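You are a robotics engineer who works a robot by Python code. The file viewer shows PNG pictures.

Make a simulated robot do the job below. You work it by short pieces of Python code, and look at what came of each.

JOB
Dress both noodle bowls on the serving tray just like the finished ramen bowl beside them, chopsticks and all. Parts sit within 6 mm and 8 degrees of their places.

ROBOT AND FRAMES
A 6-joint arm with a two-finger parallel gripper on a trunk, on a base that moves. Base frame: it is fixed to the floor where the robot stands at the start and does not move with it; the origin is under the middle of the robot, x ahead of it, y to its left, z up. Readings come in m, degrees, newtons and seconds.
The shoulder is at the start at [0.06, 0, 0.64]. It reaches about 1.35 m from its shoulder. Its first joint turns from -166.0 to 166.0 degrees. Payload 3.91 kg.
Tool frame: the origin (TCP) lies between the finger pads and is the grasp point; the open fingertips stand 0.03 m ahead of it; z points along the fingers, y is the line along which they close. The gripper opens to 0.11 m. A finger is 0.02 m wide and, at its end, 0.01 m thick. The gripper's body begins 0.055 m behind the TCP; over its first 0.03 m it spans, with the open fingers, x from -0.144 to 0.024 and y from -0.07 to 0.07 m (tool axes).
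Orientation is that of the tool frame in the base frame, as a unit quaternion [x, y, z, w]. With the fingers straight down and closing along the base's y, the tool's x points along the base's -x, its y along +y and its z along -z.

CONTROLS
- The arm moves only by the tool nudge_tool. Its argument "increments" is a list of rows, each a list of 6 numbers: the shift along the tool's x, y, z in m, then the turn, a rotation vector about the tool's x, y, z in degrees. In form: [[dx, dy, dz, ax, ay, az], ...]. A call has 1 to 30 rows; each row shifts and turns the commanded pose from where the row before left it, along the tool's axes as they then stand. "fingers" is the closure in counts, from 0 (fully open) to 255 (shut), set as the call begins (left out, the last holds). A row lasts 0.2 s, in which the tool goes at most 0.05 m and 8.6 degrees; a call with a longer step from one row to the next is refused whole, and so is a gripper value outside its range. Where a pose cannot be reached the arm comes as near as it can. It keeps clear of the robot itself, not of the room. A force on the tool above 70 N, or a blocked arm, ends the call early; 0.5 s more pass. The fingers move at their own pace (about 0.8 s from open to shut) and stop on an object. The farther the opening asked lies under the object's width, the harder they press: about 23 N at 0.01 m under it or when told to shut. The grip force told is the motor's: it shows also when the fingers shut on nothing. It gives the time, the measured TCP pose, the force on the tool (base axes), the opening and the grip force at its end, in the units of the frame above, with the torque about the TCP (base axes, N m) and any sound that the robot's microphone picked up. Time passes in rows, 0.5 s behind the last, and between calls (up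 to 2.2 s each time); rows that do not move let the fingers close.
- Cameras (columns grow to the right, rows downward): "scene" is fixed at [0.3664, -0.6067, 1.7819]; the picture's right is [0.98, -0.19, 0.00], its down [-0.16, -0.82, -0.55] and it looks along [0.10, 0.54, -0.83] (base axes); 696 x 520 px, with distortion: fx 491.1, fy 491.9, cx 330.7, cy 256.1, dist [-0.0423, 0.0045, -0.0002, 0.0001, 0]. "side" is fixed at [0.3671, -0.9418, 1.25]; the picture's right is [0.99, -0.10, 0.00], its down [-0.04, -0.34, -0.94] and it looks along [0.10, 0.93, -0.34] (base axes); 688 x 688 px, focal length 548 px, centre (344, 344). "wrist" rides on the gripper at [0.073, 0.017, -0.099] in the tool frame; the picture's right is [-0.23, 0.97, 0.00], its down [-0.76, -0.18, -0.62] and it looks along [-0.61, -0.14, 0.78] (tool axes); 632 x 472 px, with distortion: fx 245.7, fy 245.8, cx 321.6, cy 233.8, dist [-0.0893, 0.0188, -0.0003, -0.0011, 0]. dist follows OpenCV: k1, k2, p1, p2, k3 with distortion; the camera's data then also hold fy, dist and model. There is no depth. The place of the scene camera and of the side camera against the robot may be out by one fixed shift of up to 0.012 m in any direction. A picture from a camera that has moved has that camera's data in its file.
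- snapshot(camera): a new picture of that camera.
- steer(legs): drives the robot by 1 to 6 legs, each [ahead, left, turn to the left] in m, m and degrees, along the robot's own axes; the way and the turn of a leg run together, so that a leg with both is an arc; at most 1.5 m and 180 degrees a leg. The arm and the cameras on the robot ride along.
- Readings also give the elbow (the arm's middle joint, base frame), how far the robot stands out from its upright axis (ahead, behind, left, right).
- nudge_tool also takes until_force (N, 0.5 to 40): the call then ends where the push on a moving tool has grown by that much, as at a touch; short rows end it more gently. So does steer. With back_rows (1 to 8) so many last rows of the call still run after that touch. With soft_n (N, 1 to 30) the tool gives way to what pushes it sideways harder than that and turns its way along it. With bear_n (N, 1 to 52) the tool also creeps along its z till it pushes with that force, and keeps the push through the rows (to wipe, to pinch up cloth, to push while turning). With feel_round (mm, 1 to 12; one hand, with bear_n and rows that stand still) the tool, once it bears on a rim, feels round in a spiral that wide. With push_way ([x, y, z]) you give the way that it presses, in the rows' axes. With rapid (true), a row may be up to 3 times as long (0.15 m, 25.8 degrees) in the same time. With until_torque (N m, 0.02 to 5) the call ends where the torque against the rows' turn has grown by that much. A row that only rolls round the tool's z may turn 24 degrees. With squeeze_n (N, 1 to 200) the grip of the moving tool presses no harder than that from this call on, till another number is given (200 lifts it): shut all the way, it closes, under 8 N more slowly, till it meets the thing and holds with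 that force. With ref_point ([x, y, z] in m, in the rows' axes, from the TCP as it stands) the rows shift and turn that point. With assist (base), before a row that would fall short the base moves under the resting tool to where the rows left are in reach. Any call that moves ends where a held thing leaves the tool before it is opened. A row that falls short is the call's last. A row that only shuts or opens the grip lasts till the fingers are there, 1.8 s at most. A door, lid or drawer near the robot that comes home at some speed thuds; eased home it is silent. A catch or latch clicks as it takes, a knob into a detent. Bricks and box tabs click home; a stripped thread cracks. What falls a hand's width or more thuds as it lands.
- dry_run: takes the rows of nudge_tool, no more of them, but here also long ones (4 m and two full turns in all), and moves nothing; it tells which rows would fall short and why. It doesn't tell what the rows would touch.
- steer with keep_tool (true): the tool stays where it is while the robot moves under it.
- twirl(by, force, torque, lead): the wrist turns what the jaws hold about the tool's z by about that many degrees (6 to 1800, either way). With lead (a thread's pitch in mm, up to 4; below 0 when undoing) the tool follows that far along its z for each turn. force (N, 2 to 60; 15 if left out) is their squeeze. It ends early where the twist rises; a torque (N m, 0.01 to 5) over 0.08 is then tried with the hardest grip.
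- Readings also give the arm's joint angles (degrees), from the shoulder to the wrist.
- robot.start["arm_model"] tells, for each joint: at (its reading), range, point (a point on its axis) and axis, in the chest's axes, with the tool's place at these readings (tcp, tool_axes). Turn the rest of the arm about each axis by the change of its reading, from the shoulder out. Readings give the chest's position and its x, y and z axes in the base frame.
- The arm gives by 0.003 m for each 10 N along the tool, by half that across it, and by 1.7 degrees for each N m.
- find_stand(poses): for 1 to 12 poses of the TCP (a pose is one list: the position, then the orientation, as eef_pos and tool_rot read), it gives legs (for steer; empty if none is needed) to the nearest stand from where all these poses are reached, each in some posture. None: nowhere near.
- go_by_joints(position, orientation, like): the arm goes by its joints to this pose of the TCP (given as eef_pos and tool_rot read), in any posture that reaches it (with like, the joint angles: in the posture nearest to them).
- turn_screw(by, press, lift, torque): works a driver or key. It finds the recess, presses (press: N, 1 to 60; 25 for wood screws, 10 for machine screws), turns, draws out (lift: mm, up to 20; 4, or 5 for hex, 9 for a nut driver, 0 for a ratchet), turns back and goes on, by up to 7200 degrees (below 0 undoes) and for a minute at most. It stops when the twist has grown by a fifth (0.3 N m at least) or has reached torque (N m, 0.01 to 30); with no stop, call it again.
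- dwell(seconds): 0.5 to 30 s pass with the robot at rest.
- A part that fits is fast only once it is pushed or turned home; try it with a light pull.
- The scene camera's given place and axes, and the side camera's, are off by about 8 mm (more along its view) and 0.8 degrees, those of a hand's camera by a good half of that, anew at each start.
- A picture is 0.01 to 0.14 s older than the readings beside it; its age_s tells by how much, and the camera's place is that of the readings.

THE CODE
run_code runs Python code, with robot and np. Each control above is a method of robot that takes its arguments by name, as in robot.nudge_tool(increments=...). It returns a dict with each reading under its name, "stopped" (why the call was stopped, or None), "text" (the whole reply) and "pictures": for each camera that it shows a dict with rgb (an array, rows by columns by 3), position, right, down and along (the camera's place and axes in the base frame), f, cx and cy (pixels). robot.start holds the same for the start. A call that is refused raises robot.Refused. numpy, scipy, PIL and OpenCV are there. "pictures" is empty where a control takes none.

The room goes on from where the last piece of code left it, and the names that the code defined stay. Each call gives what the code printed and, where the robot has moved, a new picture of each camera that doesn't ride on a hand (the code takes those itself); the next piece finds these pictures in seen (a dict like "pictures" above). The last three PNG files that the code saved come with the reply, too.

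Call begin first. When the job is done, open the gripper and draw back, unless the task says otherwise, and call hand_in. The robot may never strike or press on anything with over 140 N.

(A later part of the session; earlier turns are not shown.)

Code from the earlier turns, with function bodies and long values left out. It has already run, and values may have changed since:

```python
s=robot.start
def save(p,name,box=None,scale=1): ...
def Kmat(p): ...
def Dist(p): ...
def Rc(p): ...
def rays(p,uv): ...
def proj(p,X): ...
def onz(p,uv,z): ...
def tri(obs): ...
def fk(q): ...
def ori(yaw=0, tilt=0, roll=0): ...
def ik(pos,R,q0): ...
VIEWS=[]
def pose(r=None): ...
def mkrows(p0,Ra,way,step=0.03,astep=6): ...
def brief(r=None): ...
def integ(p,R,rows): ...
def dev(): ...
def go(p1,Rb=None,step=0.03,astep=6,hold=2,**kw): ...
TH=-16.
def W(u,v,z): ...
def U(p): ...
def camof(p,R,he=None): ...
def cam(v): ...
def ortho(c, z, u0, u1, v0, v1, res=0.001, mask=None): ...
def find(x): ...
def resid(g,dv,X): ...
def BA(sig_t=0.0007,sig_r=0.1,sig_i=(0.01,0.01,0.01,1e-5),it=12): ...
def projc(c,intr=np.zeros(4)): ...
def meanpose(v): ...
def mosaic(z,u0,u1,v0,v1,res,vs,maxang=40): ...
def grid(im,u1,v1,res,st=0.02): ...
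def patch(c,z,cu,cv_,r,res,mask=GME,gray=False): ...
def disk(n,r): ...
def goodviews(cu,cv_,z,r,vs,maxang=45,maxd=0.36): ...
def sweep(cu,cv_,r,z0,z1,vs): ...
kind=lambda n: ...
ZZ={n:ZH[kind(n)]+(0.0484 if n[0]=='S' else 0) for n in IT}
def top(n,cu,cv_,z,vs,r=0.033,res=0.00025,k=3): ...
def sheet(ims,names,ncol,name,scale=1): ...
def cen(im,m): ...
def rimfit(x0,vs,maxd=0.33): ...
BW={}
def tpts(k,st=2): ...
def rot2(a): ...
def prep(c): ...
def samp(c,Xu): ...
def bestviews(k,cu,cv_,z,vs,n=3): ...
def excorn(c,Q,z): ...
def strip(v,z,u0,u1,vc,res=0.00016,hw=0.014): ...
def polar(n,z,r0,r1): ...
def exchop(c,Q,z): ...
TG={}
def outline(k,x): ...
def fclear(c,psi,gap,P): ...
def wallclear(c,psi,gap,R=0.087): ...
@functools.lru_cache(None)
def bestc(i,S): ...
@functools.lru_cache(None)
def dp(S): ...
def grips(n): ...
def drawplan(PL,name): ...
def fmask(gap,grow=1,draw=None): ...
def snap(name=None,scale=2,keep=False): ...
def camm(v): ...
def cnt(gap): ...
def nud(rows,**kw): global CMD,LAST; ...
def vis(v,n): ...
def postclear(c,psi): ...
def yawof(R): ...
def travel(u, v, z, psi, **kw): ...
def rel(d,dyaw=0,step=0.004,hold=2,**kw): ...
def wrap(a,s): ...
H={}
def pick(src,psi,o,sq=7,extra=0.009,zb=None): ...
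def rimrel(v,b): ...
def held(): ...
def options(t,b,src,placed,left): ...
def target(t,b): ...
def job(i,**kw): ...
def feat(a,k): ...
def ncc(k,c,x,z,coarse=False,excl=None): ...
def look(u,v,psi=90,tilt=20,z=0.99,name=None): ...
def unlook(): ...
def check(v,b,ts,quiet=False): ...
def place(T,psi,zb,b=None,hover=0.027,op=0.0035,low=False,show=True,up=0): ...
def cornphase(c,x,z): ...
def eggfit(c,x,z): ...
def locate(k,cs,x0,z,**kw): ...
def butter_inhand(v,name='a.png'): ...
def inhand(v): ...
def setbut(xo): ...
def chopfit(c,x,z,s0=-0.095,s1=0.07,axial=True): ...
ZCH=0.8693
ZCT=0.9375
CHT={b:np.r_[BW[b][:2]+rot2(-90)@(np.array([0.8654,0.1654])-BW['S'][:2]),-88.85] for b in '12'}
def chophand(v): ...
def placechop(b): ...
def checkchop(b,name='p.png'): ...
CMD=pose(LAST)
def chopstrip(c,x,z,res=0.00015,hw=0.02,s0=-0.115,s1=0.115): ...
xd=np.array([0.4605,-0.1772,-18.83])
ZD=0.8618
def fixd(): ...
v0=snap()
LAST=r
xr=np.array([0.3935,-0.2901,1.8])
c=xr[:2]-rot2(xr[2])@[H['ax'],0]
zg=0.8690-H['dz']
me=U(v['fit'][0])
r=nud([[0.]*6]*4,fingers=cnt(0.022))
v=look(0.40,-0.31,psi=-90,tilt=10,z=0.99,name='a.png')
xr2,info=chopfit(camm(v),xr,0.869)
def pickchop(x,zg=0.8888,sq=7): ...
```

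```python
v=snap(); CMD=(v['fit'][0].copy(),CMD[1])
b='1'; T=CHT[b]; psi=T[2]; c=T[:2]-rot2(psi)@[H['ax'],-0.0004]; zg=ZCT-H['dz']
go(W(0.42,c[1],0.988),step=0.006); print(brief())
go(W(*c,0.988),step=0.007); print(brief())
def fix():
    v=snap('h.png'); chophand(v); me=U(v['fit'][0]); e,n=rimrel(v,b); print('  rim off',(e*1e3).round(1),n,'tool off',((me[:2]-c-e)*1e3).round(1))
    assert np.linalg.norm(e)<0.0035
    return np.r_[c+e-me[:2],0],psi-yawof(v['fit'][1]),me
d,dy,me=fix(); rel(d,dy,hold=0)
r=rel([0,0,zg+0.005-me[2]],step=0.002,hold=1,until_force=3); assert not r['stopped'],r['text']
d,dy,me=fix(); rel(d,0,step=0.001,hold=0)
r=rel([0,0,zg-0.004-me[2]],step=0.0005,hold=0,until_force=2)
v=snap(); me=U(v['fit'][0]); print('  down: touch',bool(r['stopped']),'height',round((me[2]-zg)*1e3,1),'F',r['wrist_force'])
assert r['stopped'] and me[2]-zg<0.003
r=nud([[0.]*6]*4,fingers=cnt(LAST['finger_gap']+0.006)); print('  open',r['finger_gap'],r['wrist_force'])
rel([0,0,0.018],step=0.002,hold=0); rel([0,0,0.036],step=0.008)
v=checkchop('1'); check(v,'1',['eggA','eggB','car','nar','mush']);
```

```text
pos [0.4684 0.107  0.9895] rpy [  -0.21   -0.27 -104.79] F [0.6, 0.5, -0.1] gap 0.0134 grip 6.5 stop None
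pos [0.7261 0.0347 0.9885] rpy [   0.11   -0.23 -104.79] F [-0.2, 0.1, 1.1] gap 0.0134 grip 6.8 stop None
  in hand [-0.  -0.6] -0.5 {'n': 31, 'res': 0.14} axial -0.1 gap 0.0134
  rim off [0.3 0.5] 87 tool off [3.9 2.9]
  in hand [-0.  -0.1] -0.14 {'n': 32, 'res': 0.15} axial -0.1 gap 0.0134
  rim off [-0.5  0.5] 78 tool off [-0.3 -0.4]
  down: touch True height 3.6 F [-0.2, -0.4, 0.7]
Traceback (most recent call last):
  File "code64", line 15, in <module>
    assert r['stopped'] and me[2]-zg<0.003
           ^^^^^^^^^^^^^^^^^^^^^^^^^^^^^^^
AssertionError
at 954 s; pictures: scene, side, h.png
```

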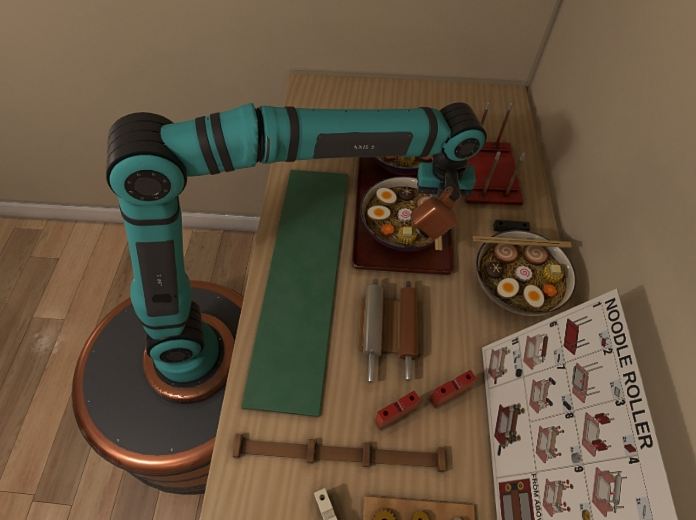

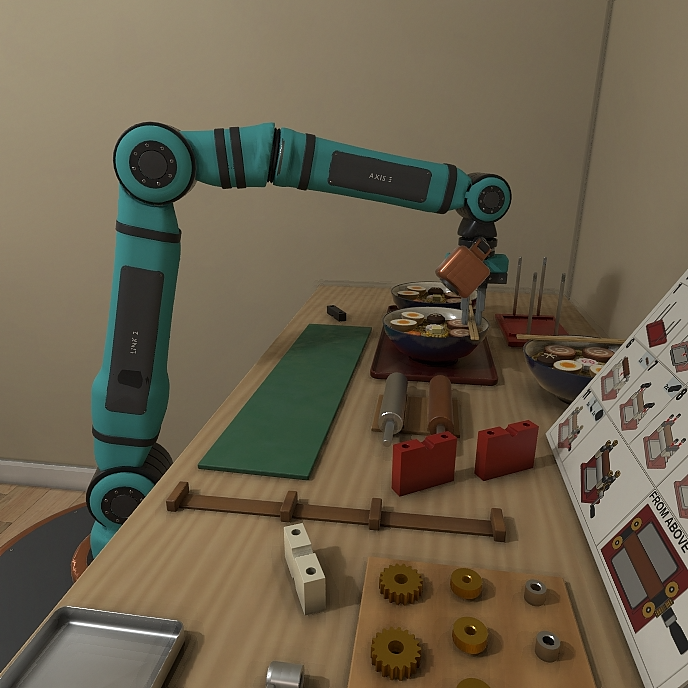

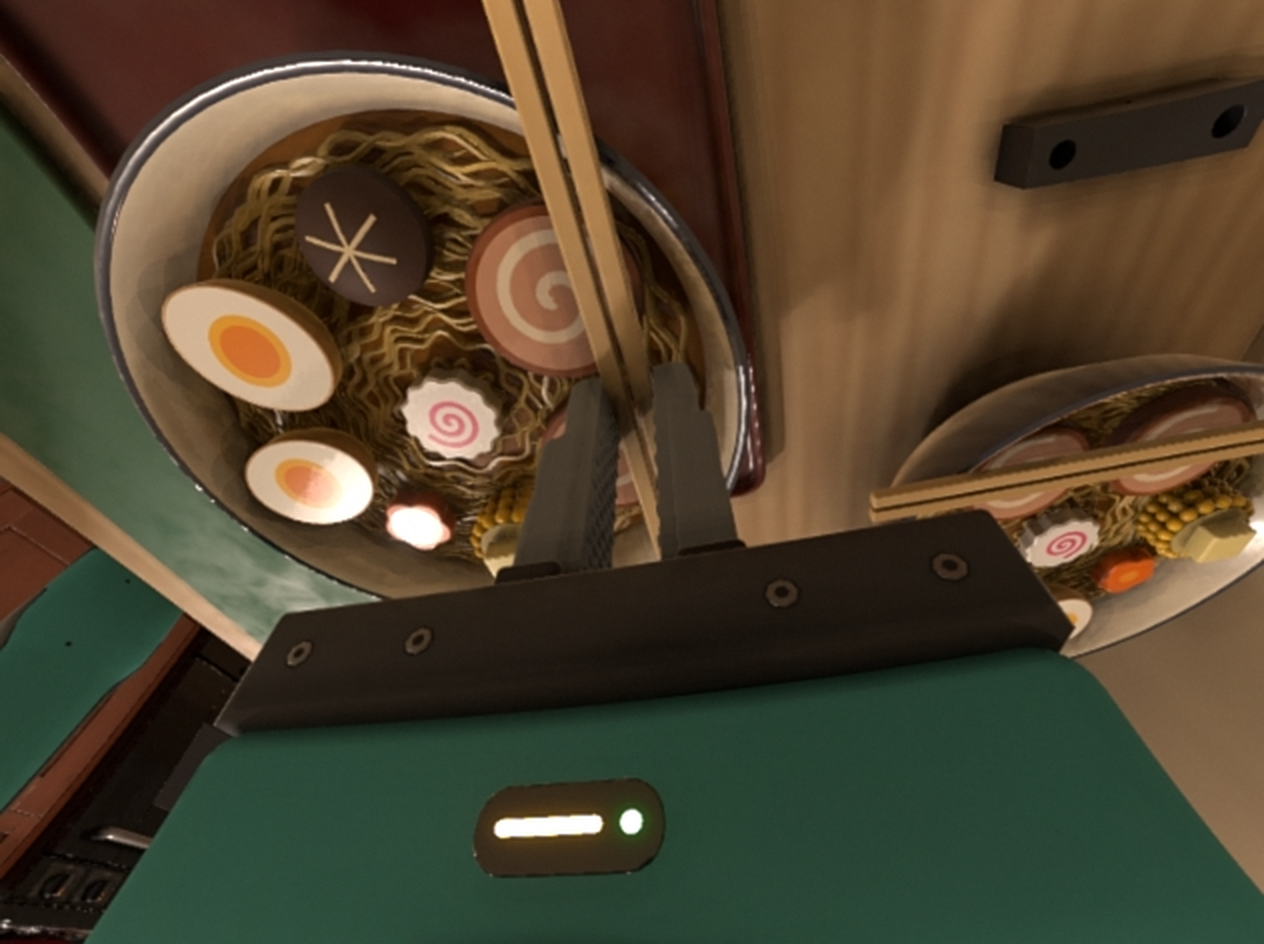

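```python
print(LAST['stopped'])
r=rel([0,0,-0.007],step=0.0005,hold=0,until_force=2.5)
v=snap('h.png'); me=U(v['fit'][0]); print(r['stopped'],'height',round((me[2]-zg)*1e3,1),'F',r['wrist_force'],r['wrist_torque']); chophand(v); e,n=rimrel(v,b); print((me[:2]-c-e)*1e3)
```

```text
stopped in row 8: the force on the tool changed by as much as was asked; the commanded pose now lies on the row's line, as far along as the tool got
stopped in row 4: the force on the tool changed by as much as was asked; the commanded pose now lies on the row's line, as far along as the tool got height 3.6 F [0.4, -0.7, 0.8] [0.03, -0.02, 0.02]
  in hand [0. 0.] -0.04 {'n': 31, 'res': 0.2} axial -0.1 gap 0.0134
[ 1.4236 -0.2009]
at 955 s; pictures: scene, side, h.png
```

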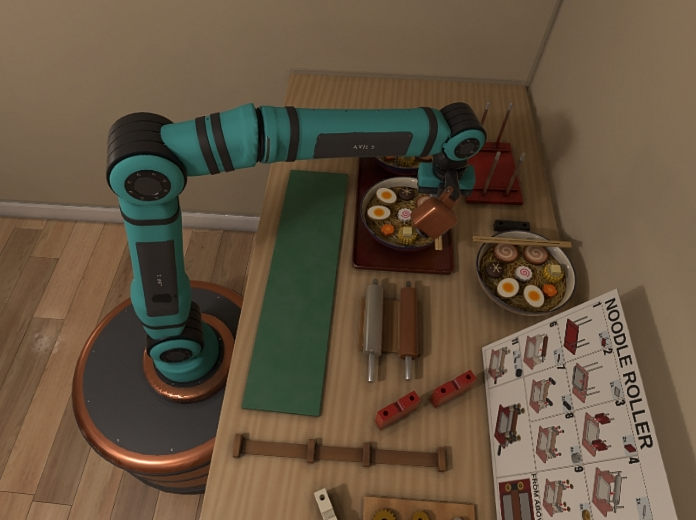

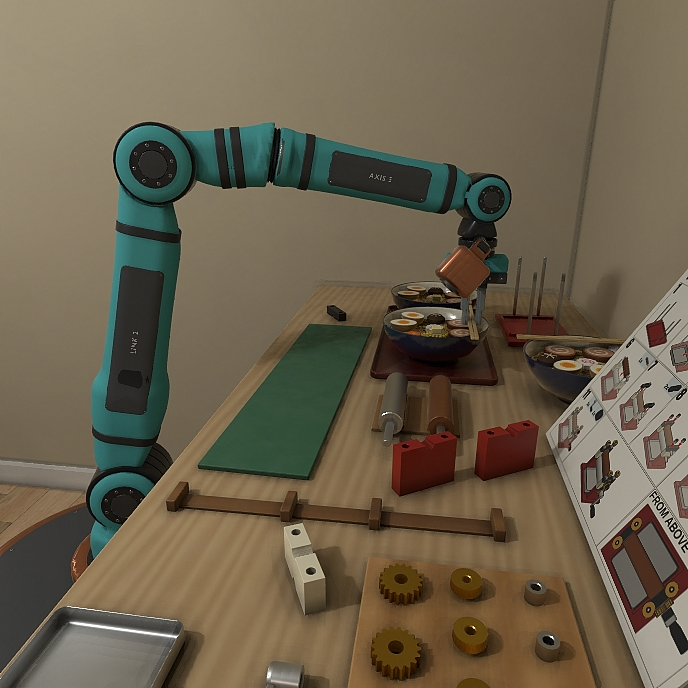

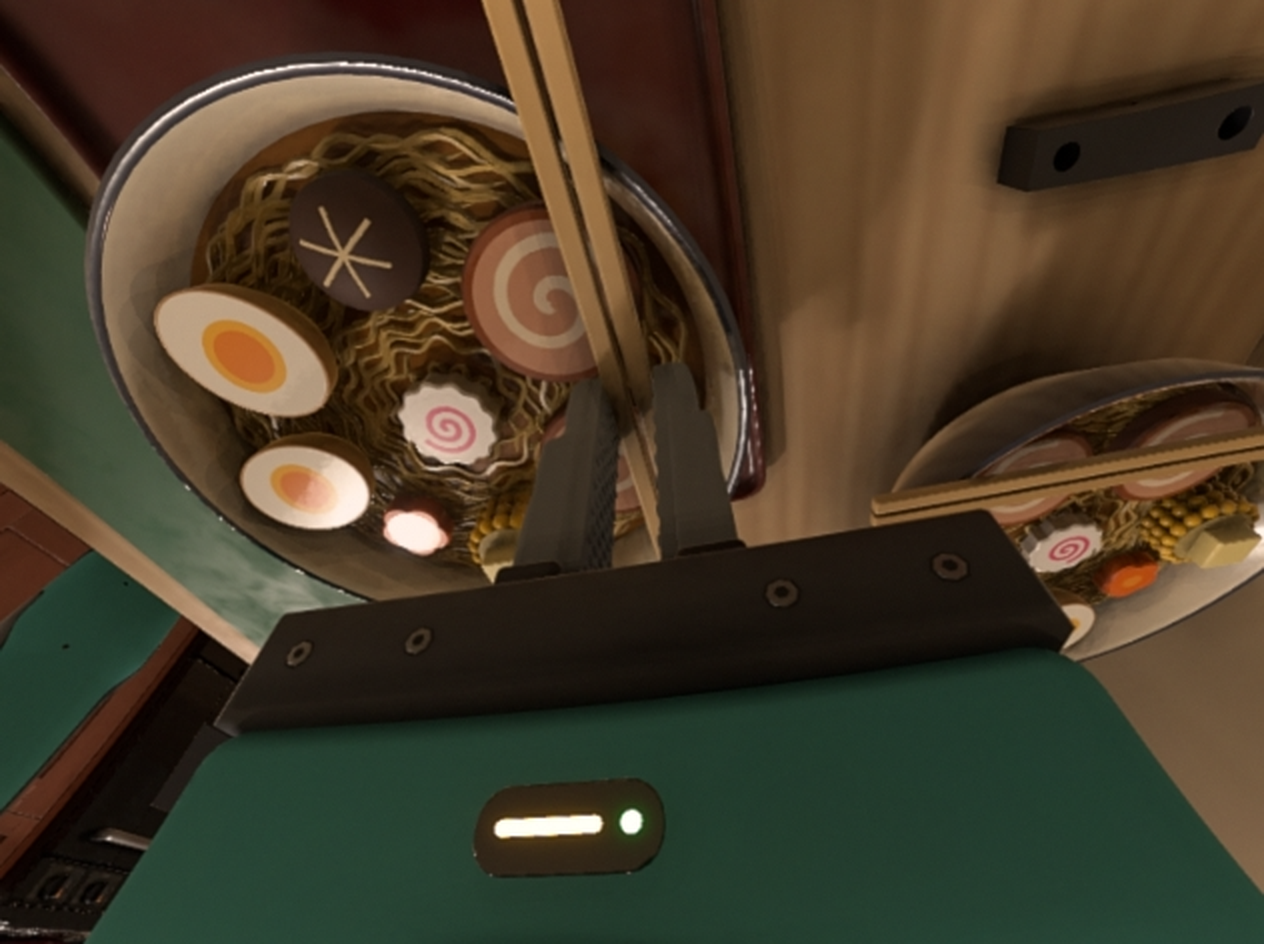

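```python
r=nud([[0.]*6]*4,fingers=cnt(LAST['finger_gap']+0.006)); print('  open',r['finger_gap'],r['wrist_force'])
rel([0,0,0.018],step=0.002,hold=0); rel([0,0,0.036],step=0.008)
v=checkchop('1'); check(v,'1',['eggA','eggB','car','nar','mush']);
```

```text
open 0.0196 [-0.1, -0.4, -0.4]
CHOP 1 err [-0.1 -0.  -0.3] {'n': 51, 'res': 0.1, 'ax': True} rim [-0.3  0. ] 114
eggA 1 err mm,deg,score [-0.2  -0.74 -2.4   0.94] rim [-0.3  0. ] 114
eggB 1 err mm,deg,score [0.31 0.58 1.09 0.96] rim [-0.3  0. ] 114
car 1 err mm,deg,score [0.99 2.32 2.5  0.59] rim [-0.3  0. ] 114
nar 1 err mm,deg,score [ 0.2  -1.43 -1.37  0.99] rim [-0.3  0. ] 114
mush 1 err mm,deg,score [-0.68 -0.54 -0.47  0.86] rim [-0.3  0. ] 114
at 962 s; pictures: scene, side, p.png
```

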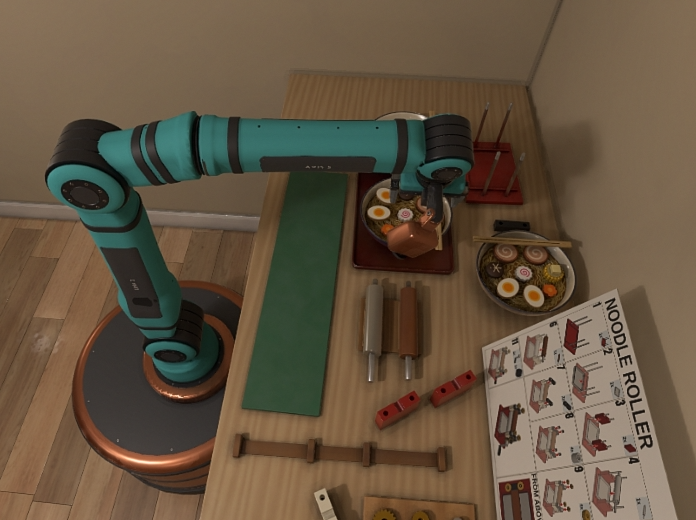

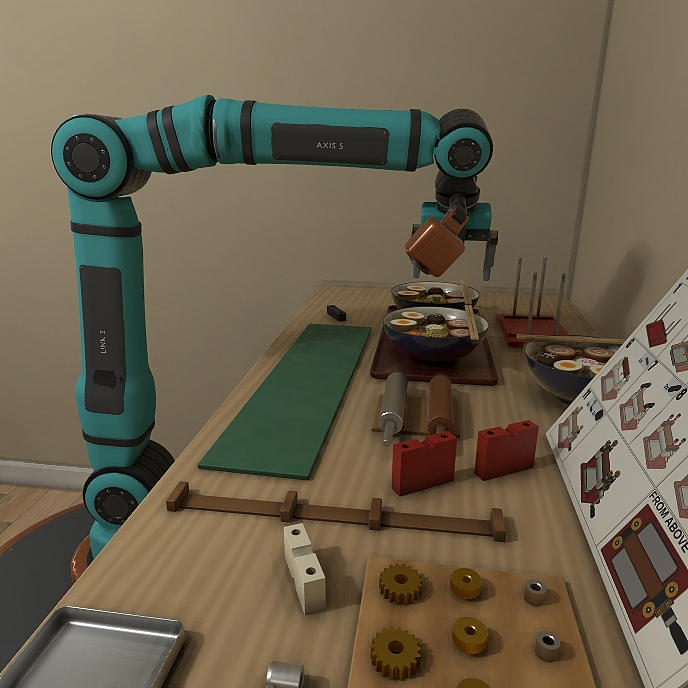

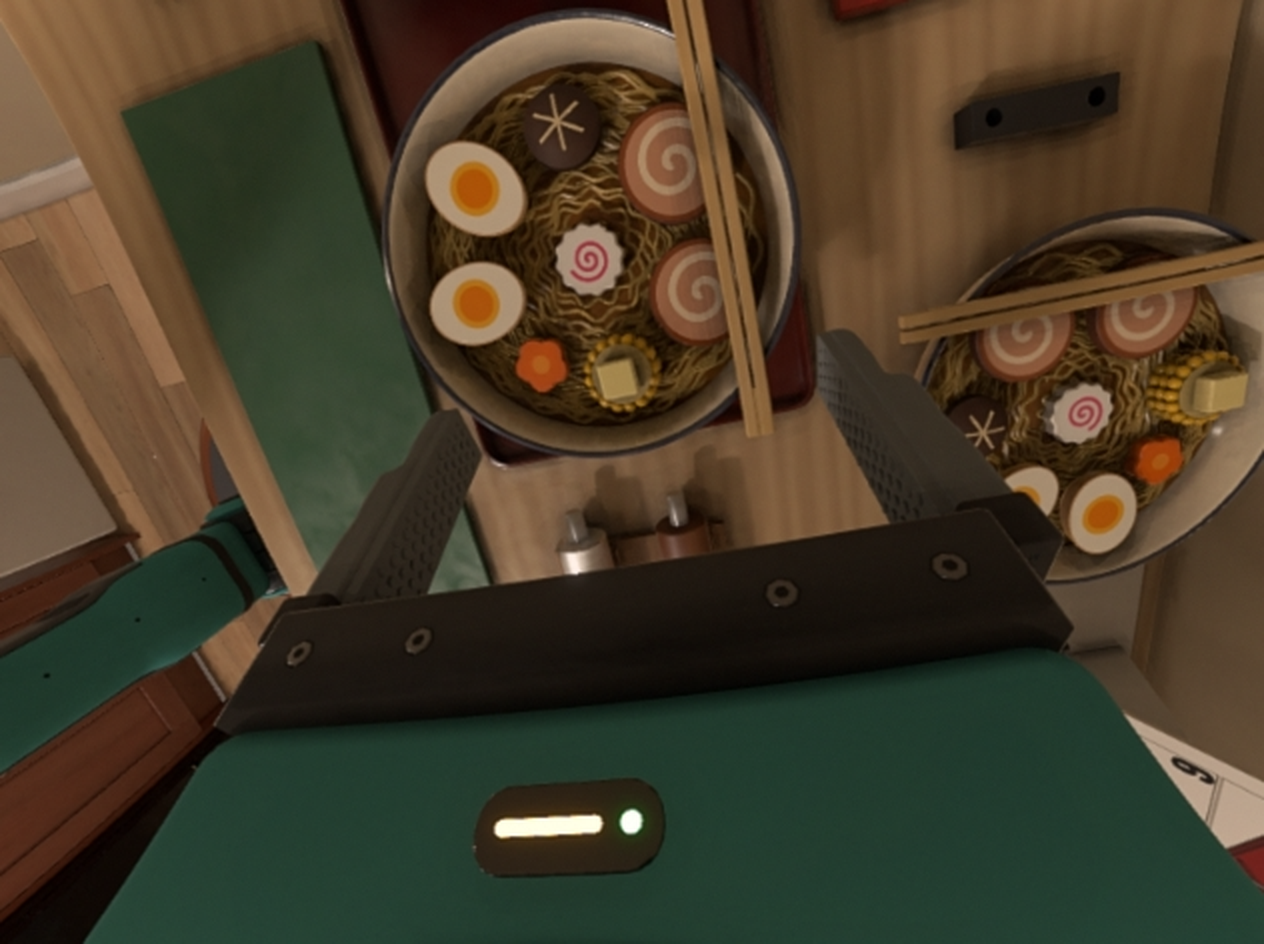

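```python
unlook(); CU={}
for b in '21':
    T=CHT[b]; ims=[]
    for du in (0,0.03):
        v=look(T[0]-du,T[1]-0.06,psi=-90,tilt=0,z=0.987); y,info=chopfit(camm(v),T,ZCT,-0.02,0.07); print(b,((y-T)*[1e3,1e3,1]).round(1),info)
        ims.append(chopstrip(cam(v),y,ZCT,res=0.00007,hw=0.009,s0=0.005,s1=0.11))
    CU[b]=ims
save(np.vstack([np.clip((im.astype(float)/np.median(im[60:100].reshape(-1,3),0)[0]-0.55)*400,0,255) for b in '21' for im in CU[b]]),'a.png')
for b in '21':
    im=CU[b][0].astype(float); print(b,im[45:100,100:1400].mean((0,1)).round(1),im[157:212,100:1400].mean((0,1)).round(1))
```

```text
2 [0.6 0.2 0. ] {'n': 10, 'res': 0.0, 'ax': True}
2 [1.1 0.9 0.6] {'n': 8, 'res': 0.09, 'ax': True}
1 [ 0.  -0.4  0. ] {'n': 10, 'res': 0.0, 'ax': True}
1 [ 1.  -1.  -0.4] {'n': 8, 'res': 0.06, 'ax': True}
2 [106.9  77.1  45.2] [108.8  78.7  46. ]
1 [88.  62.8 35.4] [94.  67.5 39.1]
at 974 s; pictures: scene, side, a.png
```

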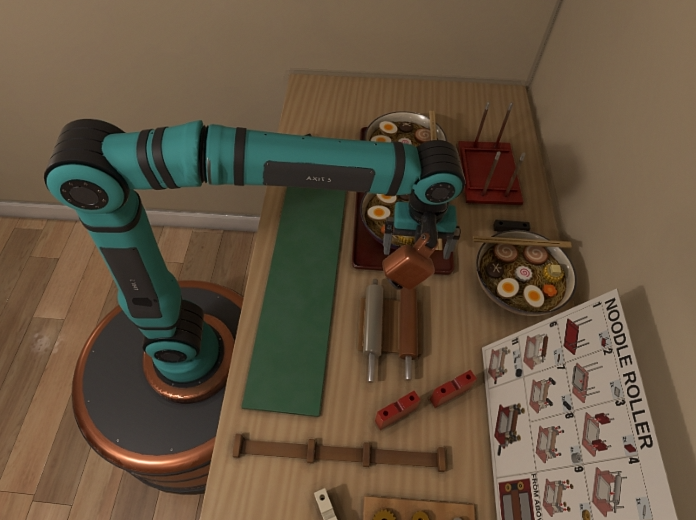

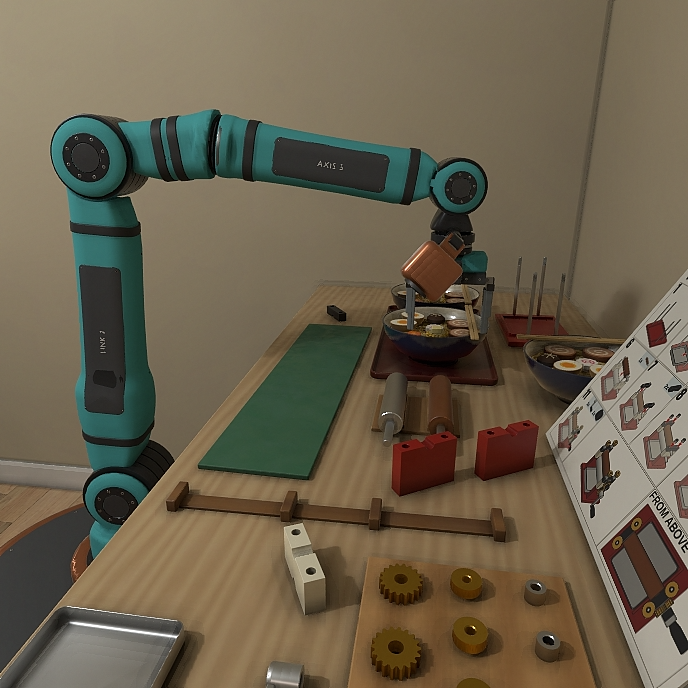

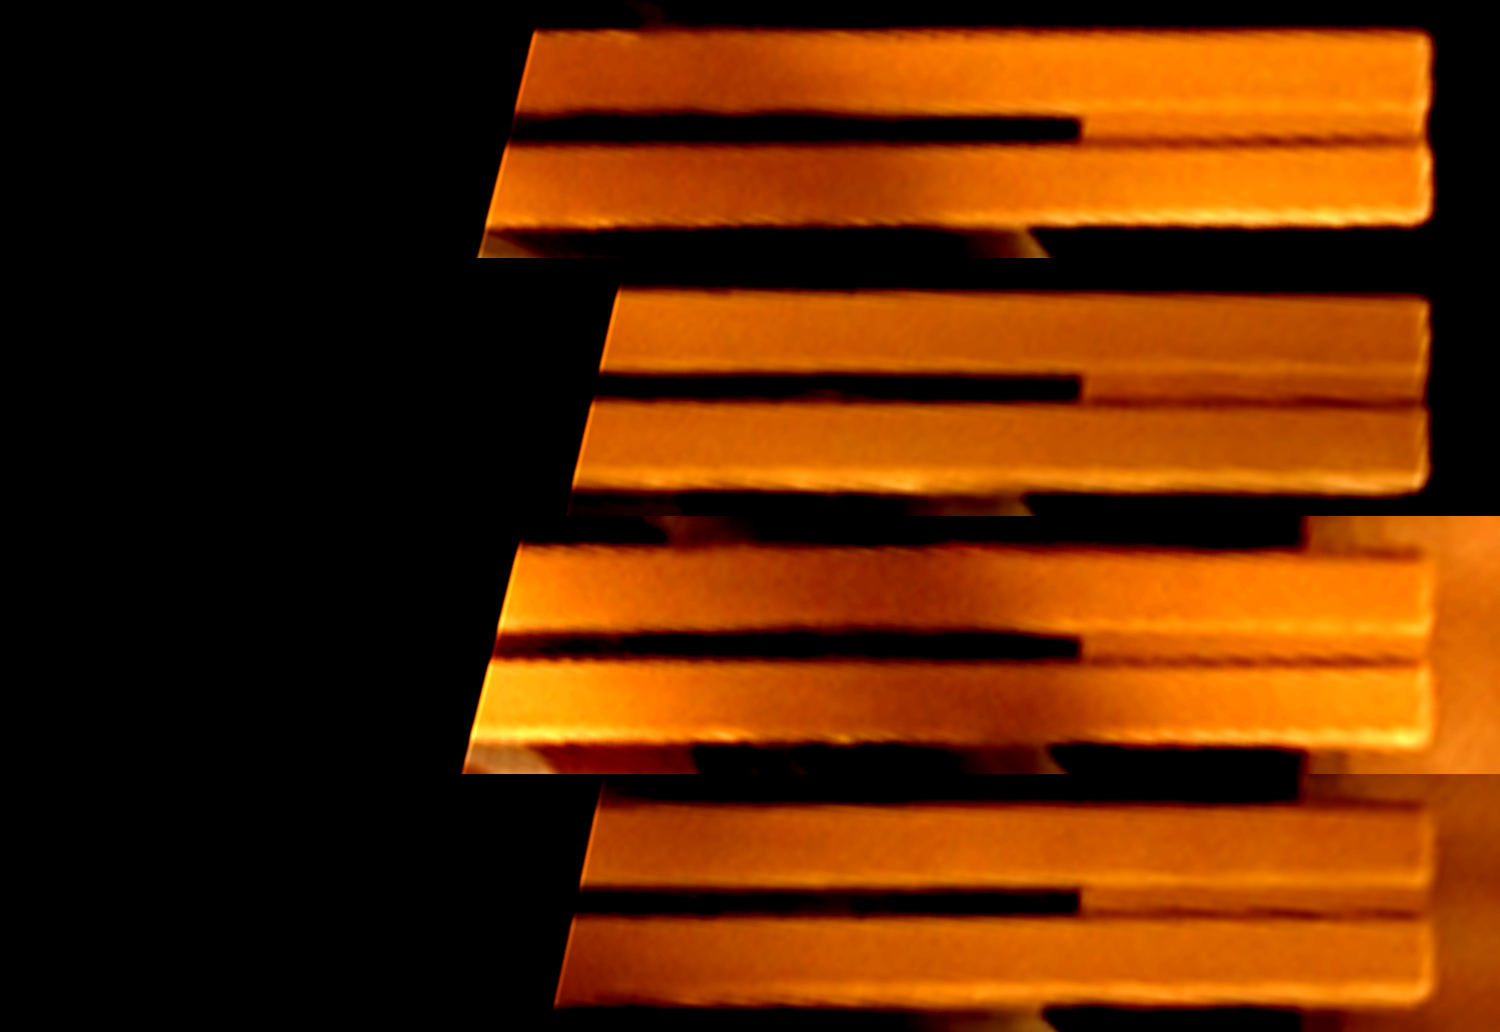

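```python
ims=[np.rot90(patch(cam(VIEWS[6]),0.918,*BW['S'][:2],0.12,0.00045)[0],-1)]
def exch(b):
    def f(c,Q,z):
        pc=U(c['position']); t=(0.936-pc[2])/(z-pc[2]); return pc[0]+(Q[:,0]-pc[0])*t>BW[b][0]+0.057
    return f
for b in '12':
    v=look(BW[b][0]+0.01,BW[b][1]+0.03,psi=-90,tilt=20,z=1.09); e,n=rimrel(v,b)
    ims.append(patch(cam(v),0.923,*(BW[b][:2]+e),0.12,0.00045)[0])
    check(v,b,['nar','car','mush','eggA','eggB'])
    for t in ('porkA','porkB'):
        T=TG[t].copy(); T[:2]+=BW[b][:2]+e; y,sc=locate('pork',[camm(v)],T[:2],ZZ['S_'+t]+0.005,angs=[T[2]],excl=exch(b)); print(t,b,((y-T)*[1e3,1e3,1]).round(1),round(sc,2))
    y,info=chopfit(camm(v),CHT[b]+np.r_[e,0],ZCT); print('chop',b,((y-CHT[b]-np.r_[e,0])*[1e3,1e3,1]).round(1),info,'bowl shift',(e*1e3).round(1))
sheet(ims,['sample (turned)','near bowl','far bowl'],3,'a.png')
unlook(); go(np.r_[CMD[0][:2],1.16]); go((0.39,0.48,1.18),ori(-40),fingers=0); LAST=robot.dwell(seconds=3); print(brief())
sc_=robot.snapshot(camera='scene')['pictures']['scene']
save(np.hstack([s['pictures']['scene']['rgb'][90:520,200:600],sc_['rgb'][90:520,200:600]]),'b.png',None,2)
```

```text
nar 1 err mm,deg,score [ 0.08 -1.34 -1.72  0.97] rim [-0.6  0.7] 102
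car 1 err mm,deg,score [0.73 3.72 3.47 0.51] rim [-0.6  0.7] 102
mush 1 err mm,deg,score [-0.86 -0.52 -0.15  0.87] rim [-0.6  0.7] 102
eggA 1 err mm,deg,score [-0.12 -0.61 -2.54  0.94] rim [-0.6  0.7] 102
eggB 1 err mm,deg,score [0.17 0.76 1.18 0.95] rim [-0.6  0.7] 102
porkA 1 [ 0.2  2.2 -5.2] 0.91
porkB 1 [-0.9 -0.6 -4.4] 0.91
chop 1 [-0.2  0.2 -0.3] {'n': 55, 'res': 0.1, 'ax': True} bowl shift [-0.6  0.7]
nar 2 err mm,deg,score [-0.87 -0.42 -0.36  0.98] rim [-0.1  0. ] 104
car 2 err mm,deg,score [-1.07  0.7  -0.32  0.68] rim [-0.1  0. ] 104
mush 2 err mm,deg,score [-0.15 -0.92 -0.82  0.82] rim [-0.1  0. ] 104
eggA 2 err mm,deg,score [-0.78  0.02 -1.24  0.92] rim [-0.1  0. ] 104
eggB 2 err mm,deg,score [1.09 0.61 0.66 0.91] rim [-0.1  0. ] 104
porkA 2 [0.2 0.9 0.4] 0.92
porkB 2 [-1.2 -0.7 -4.5] 0.93
chop 2 [1.4 0.3 0.3] {'n': 55, 'res': 0.1, 'ax': True} bowl shift [-0.1  0. ]
pos [0.3931 0.4811 1.1772] rpy [ -0.25   0.03 -39.73] F [-0.3, 0.1, 0.3] gap 0.1097 grip 0.0 stop None
at 991 s; pictures: scene, side, a.png, b.png
```

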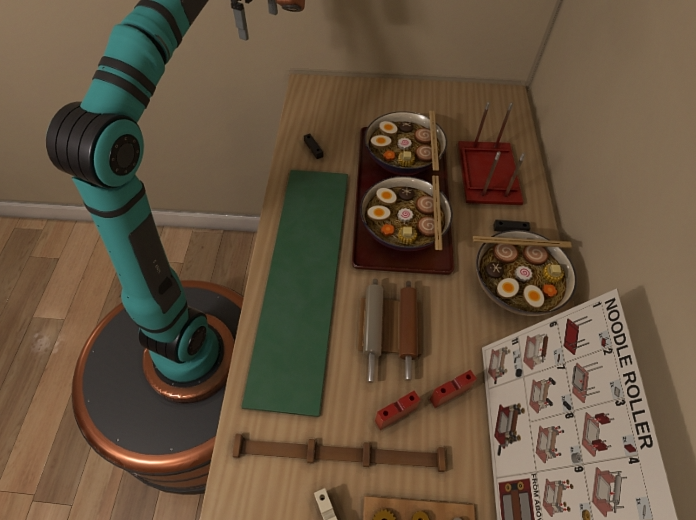

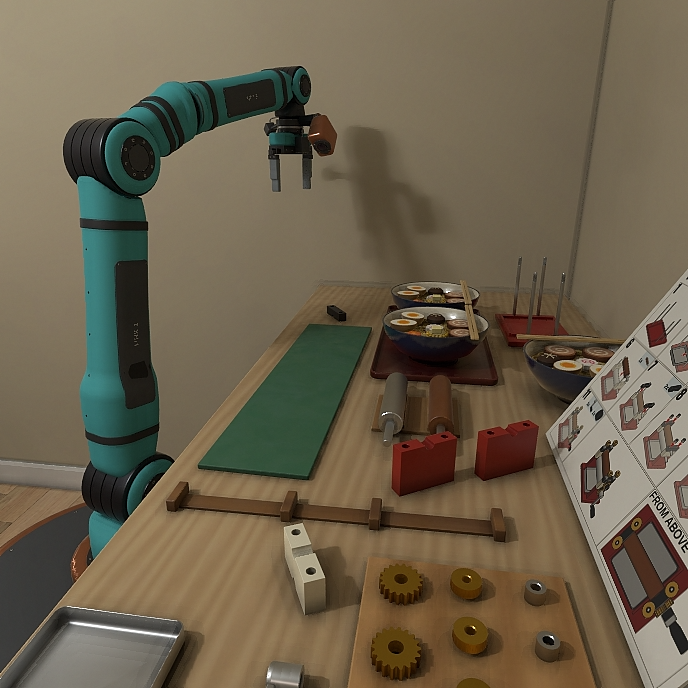

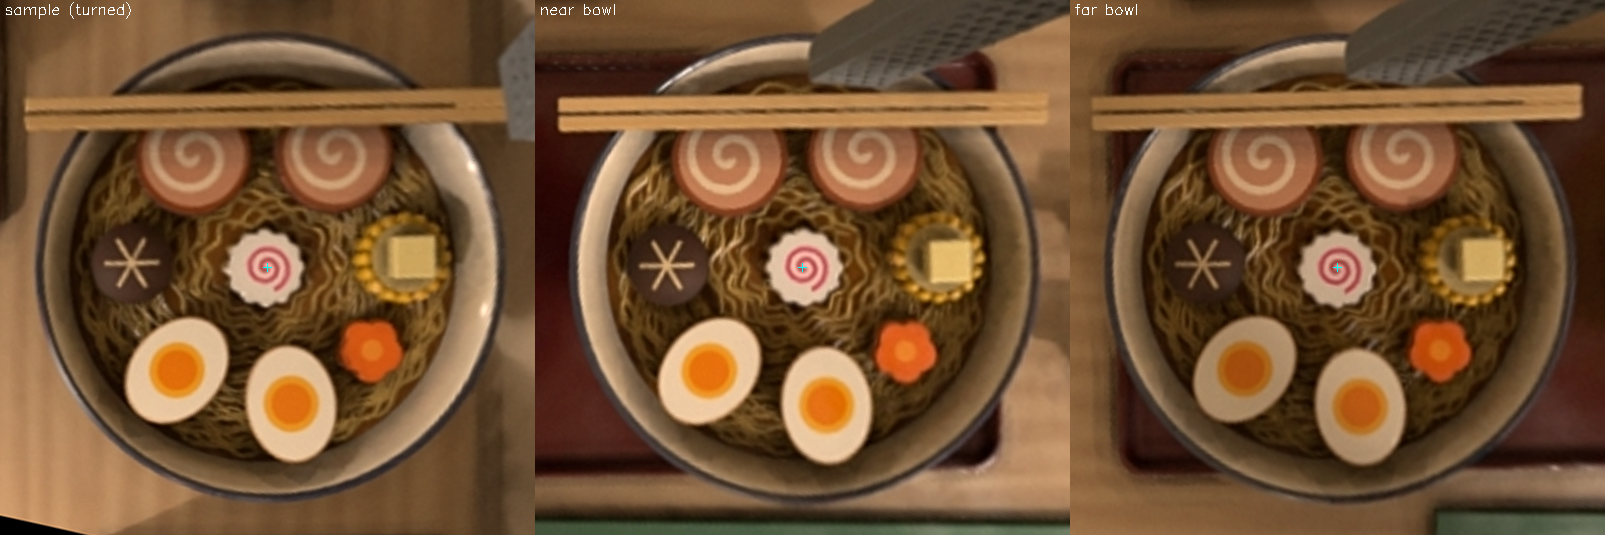

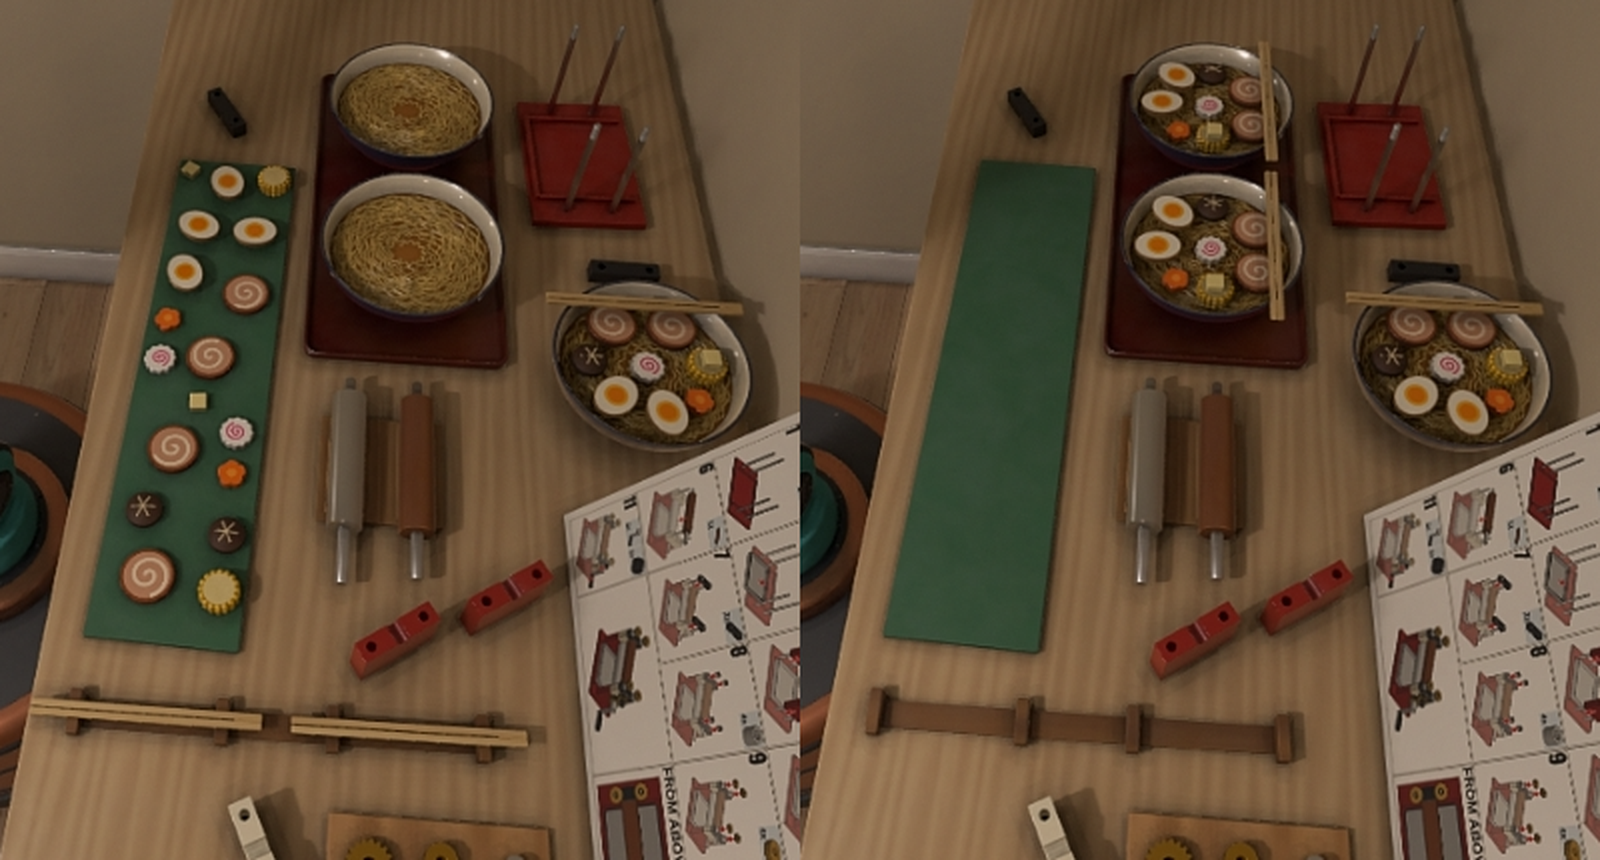

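Request:
hand_in()

```text
Handed in.
```

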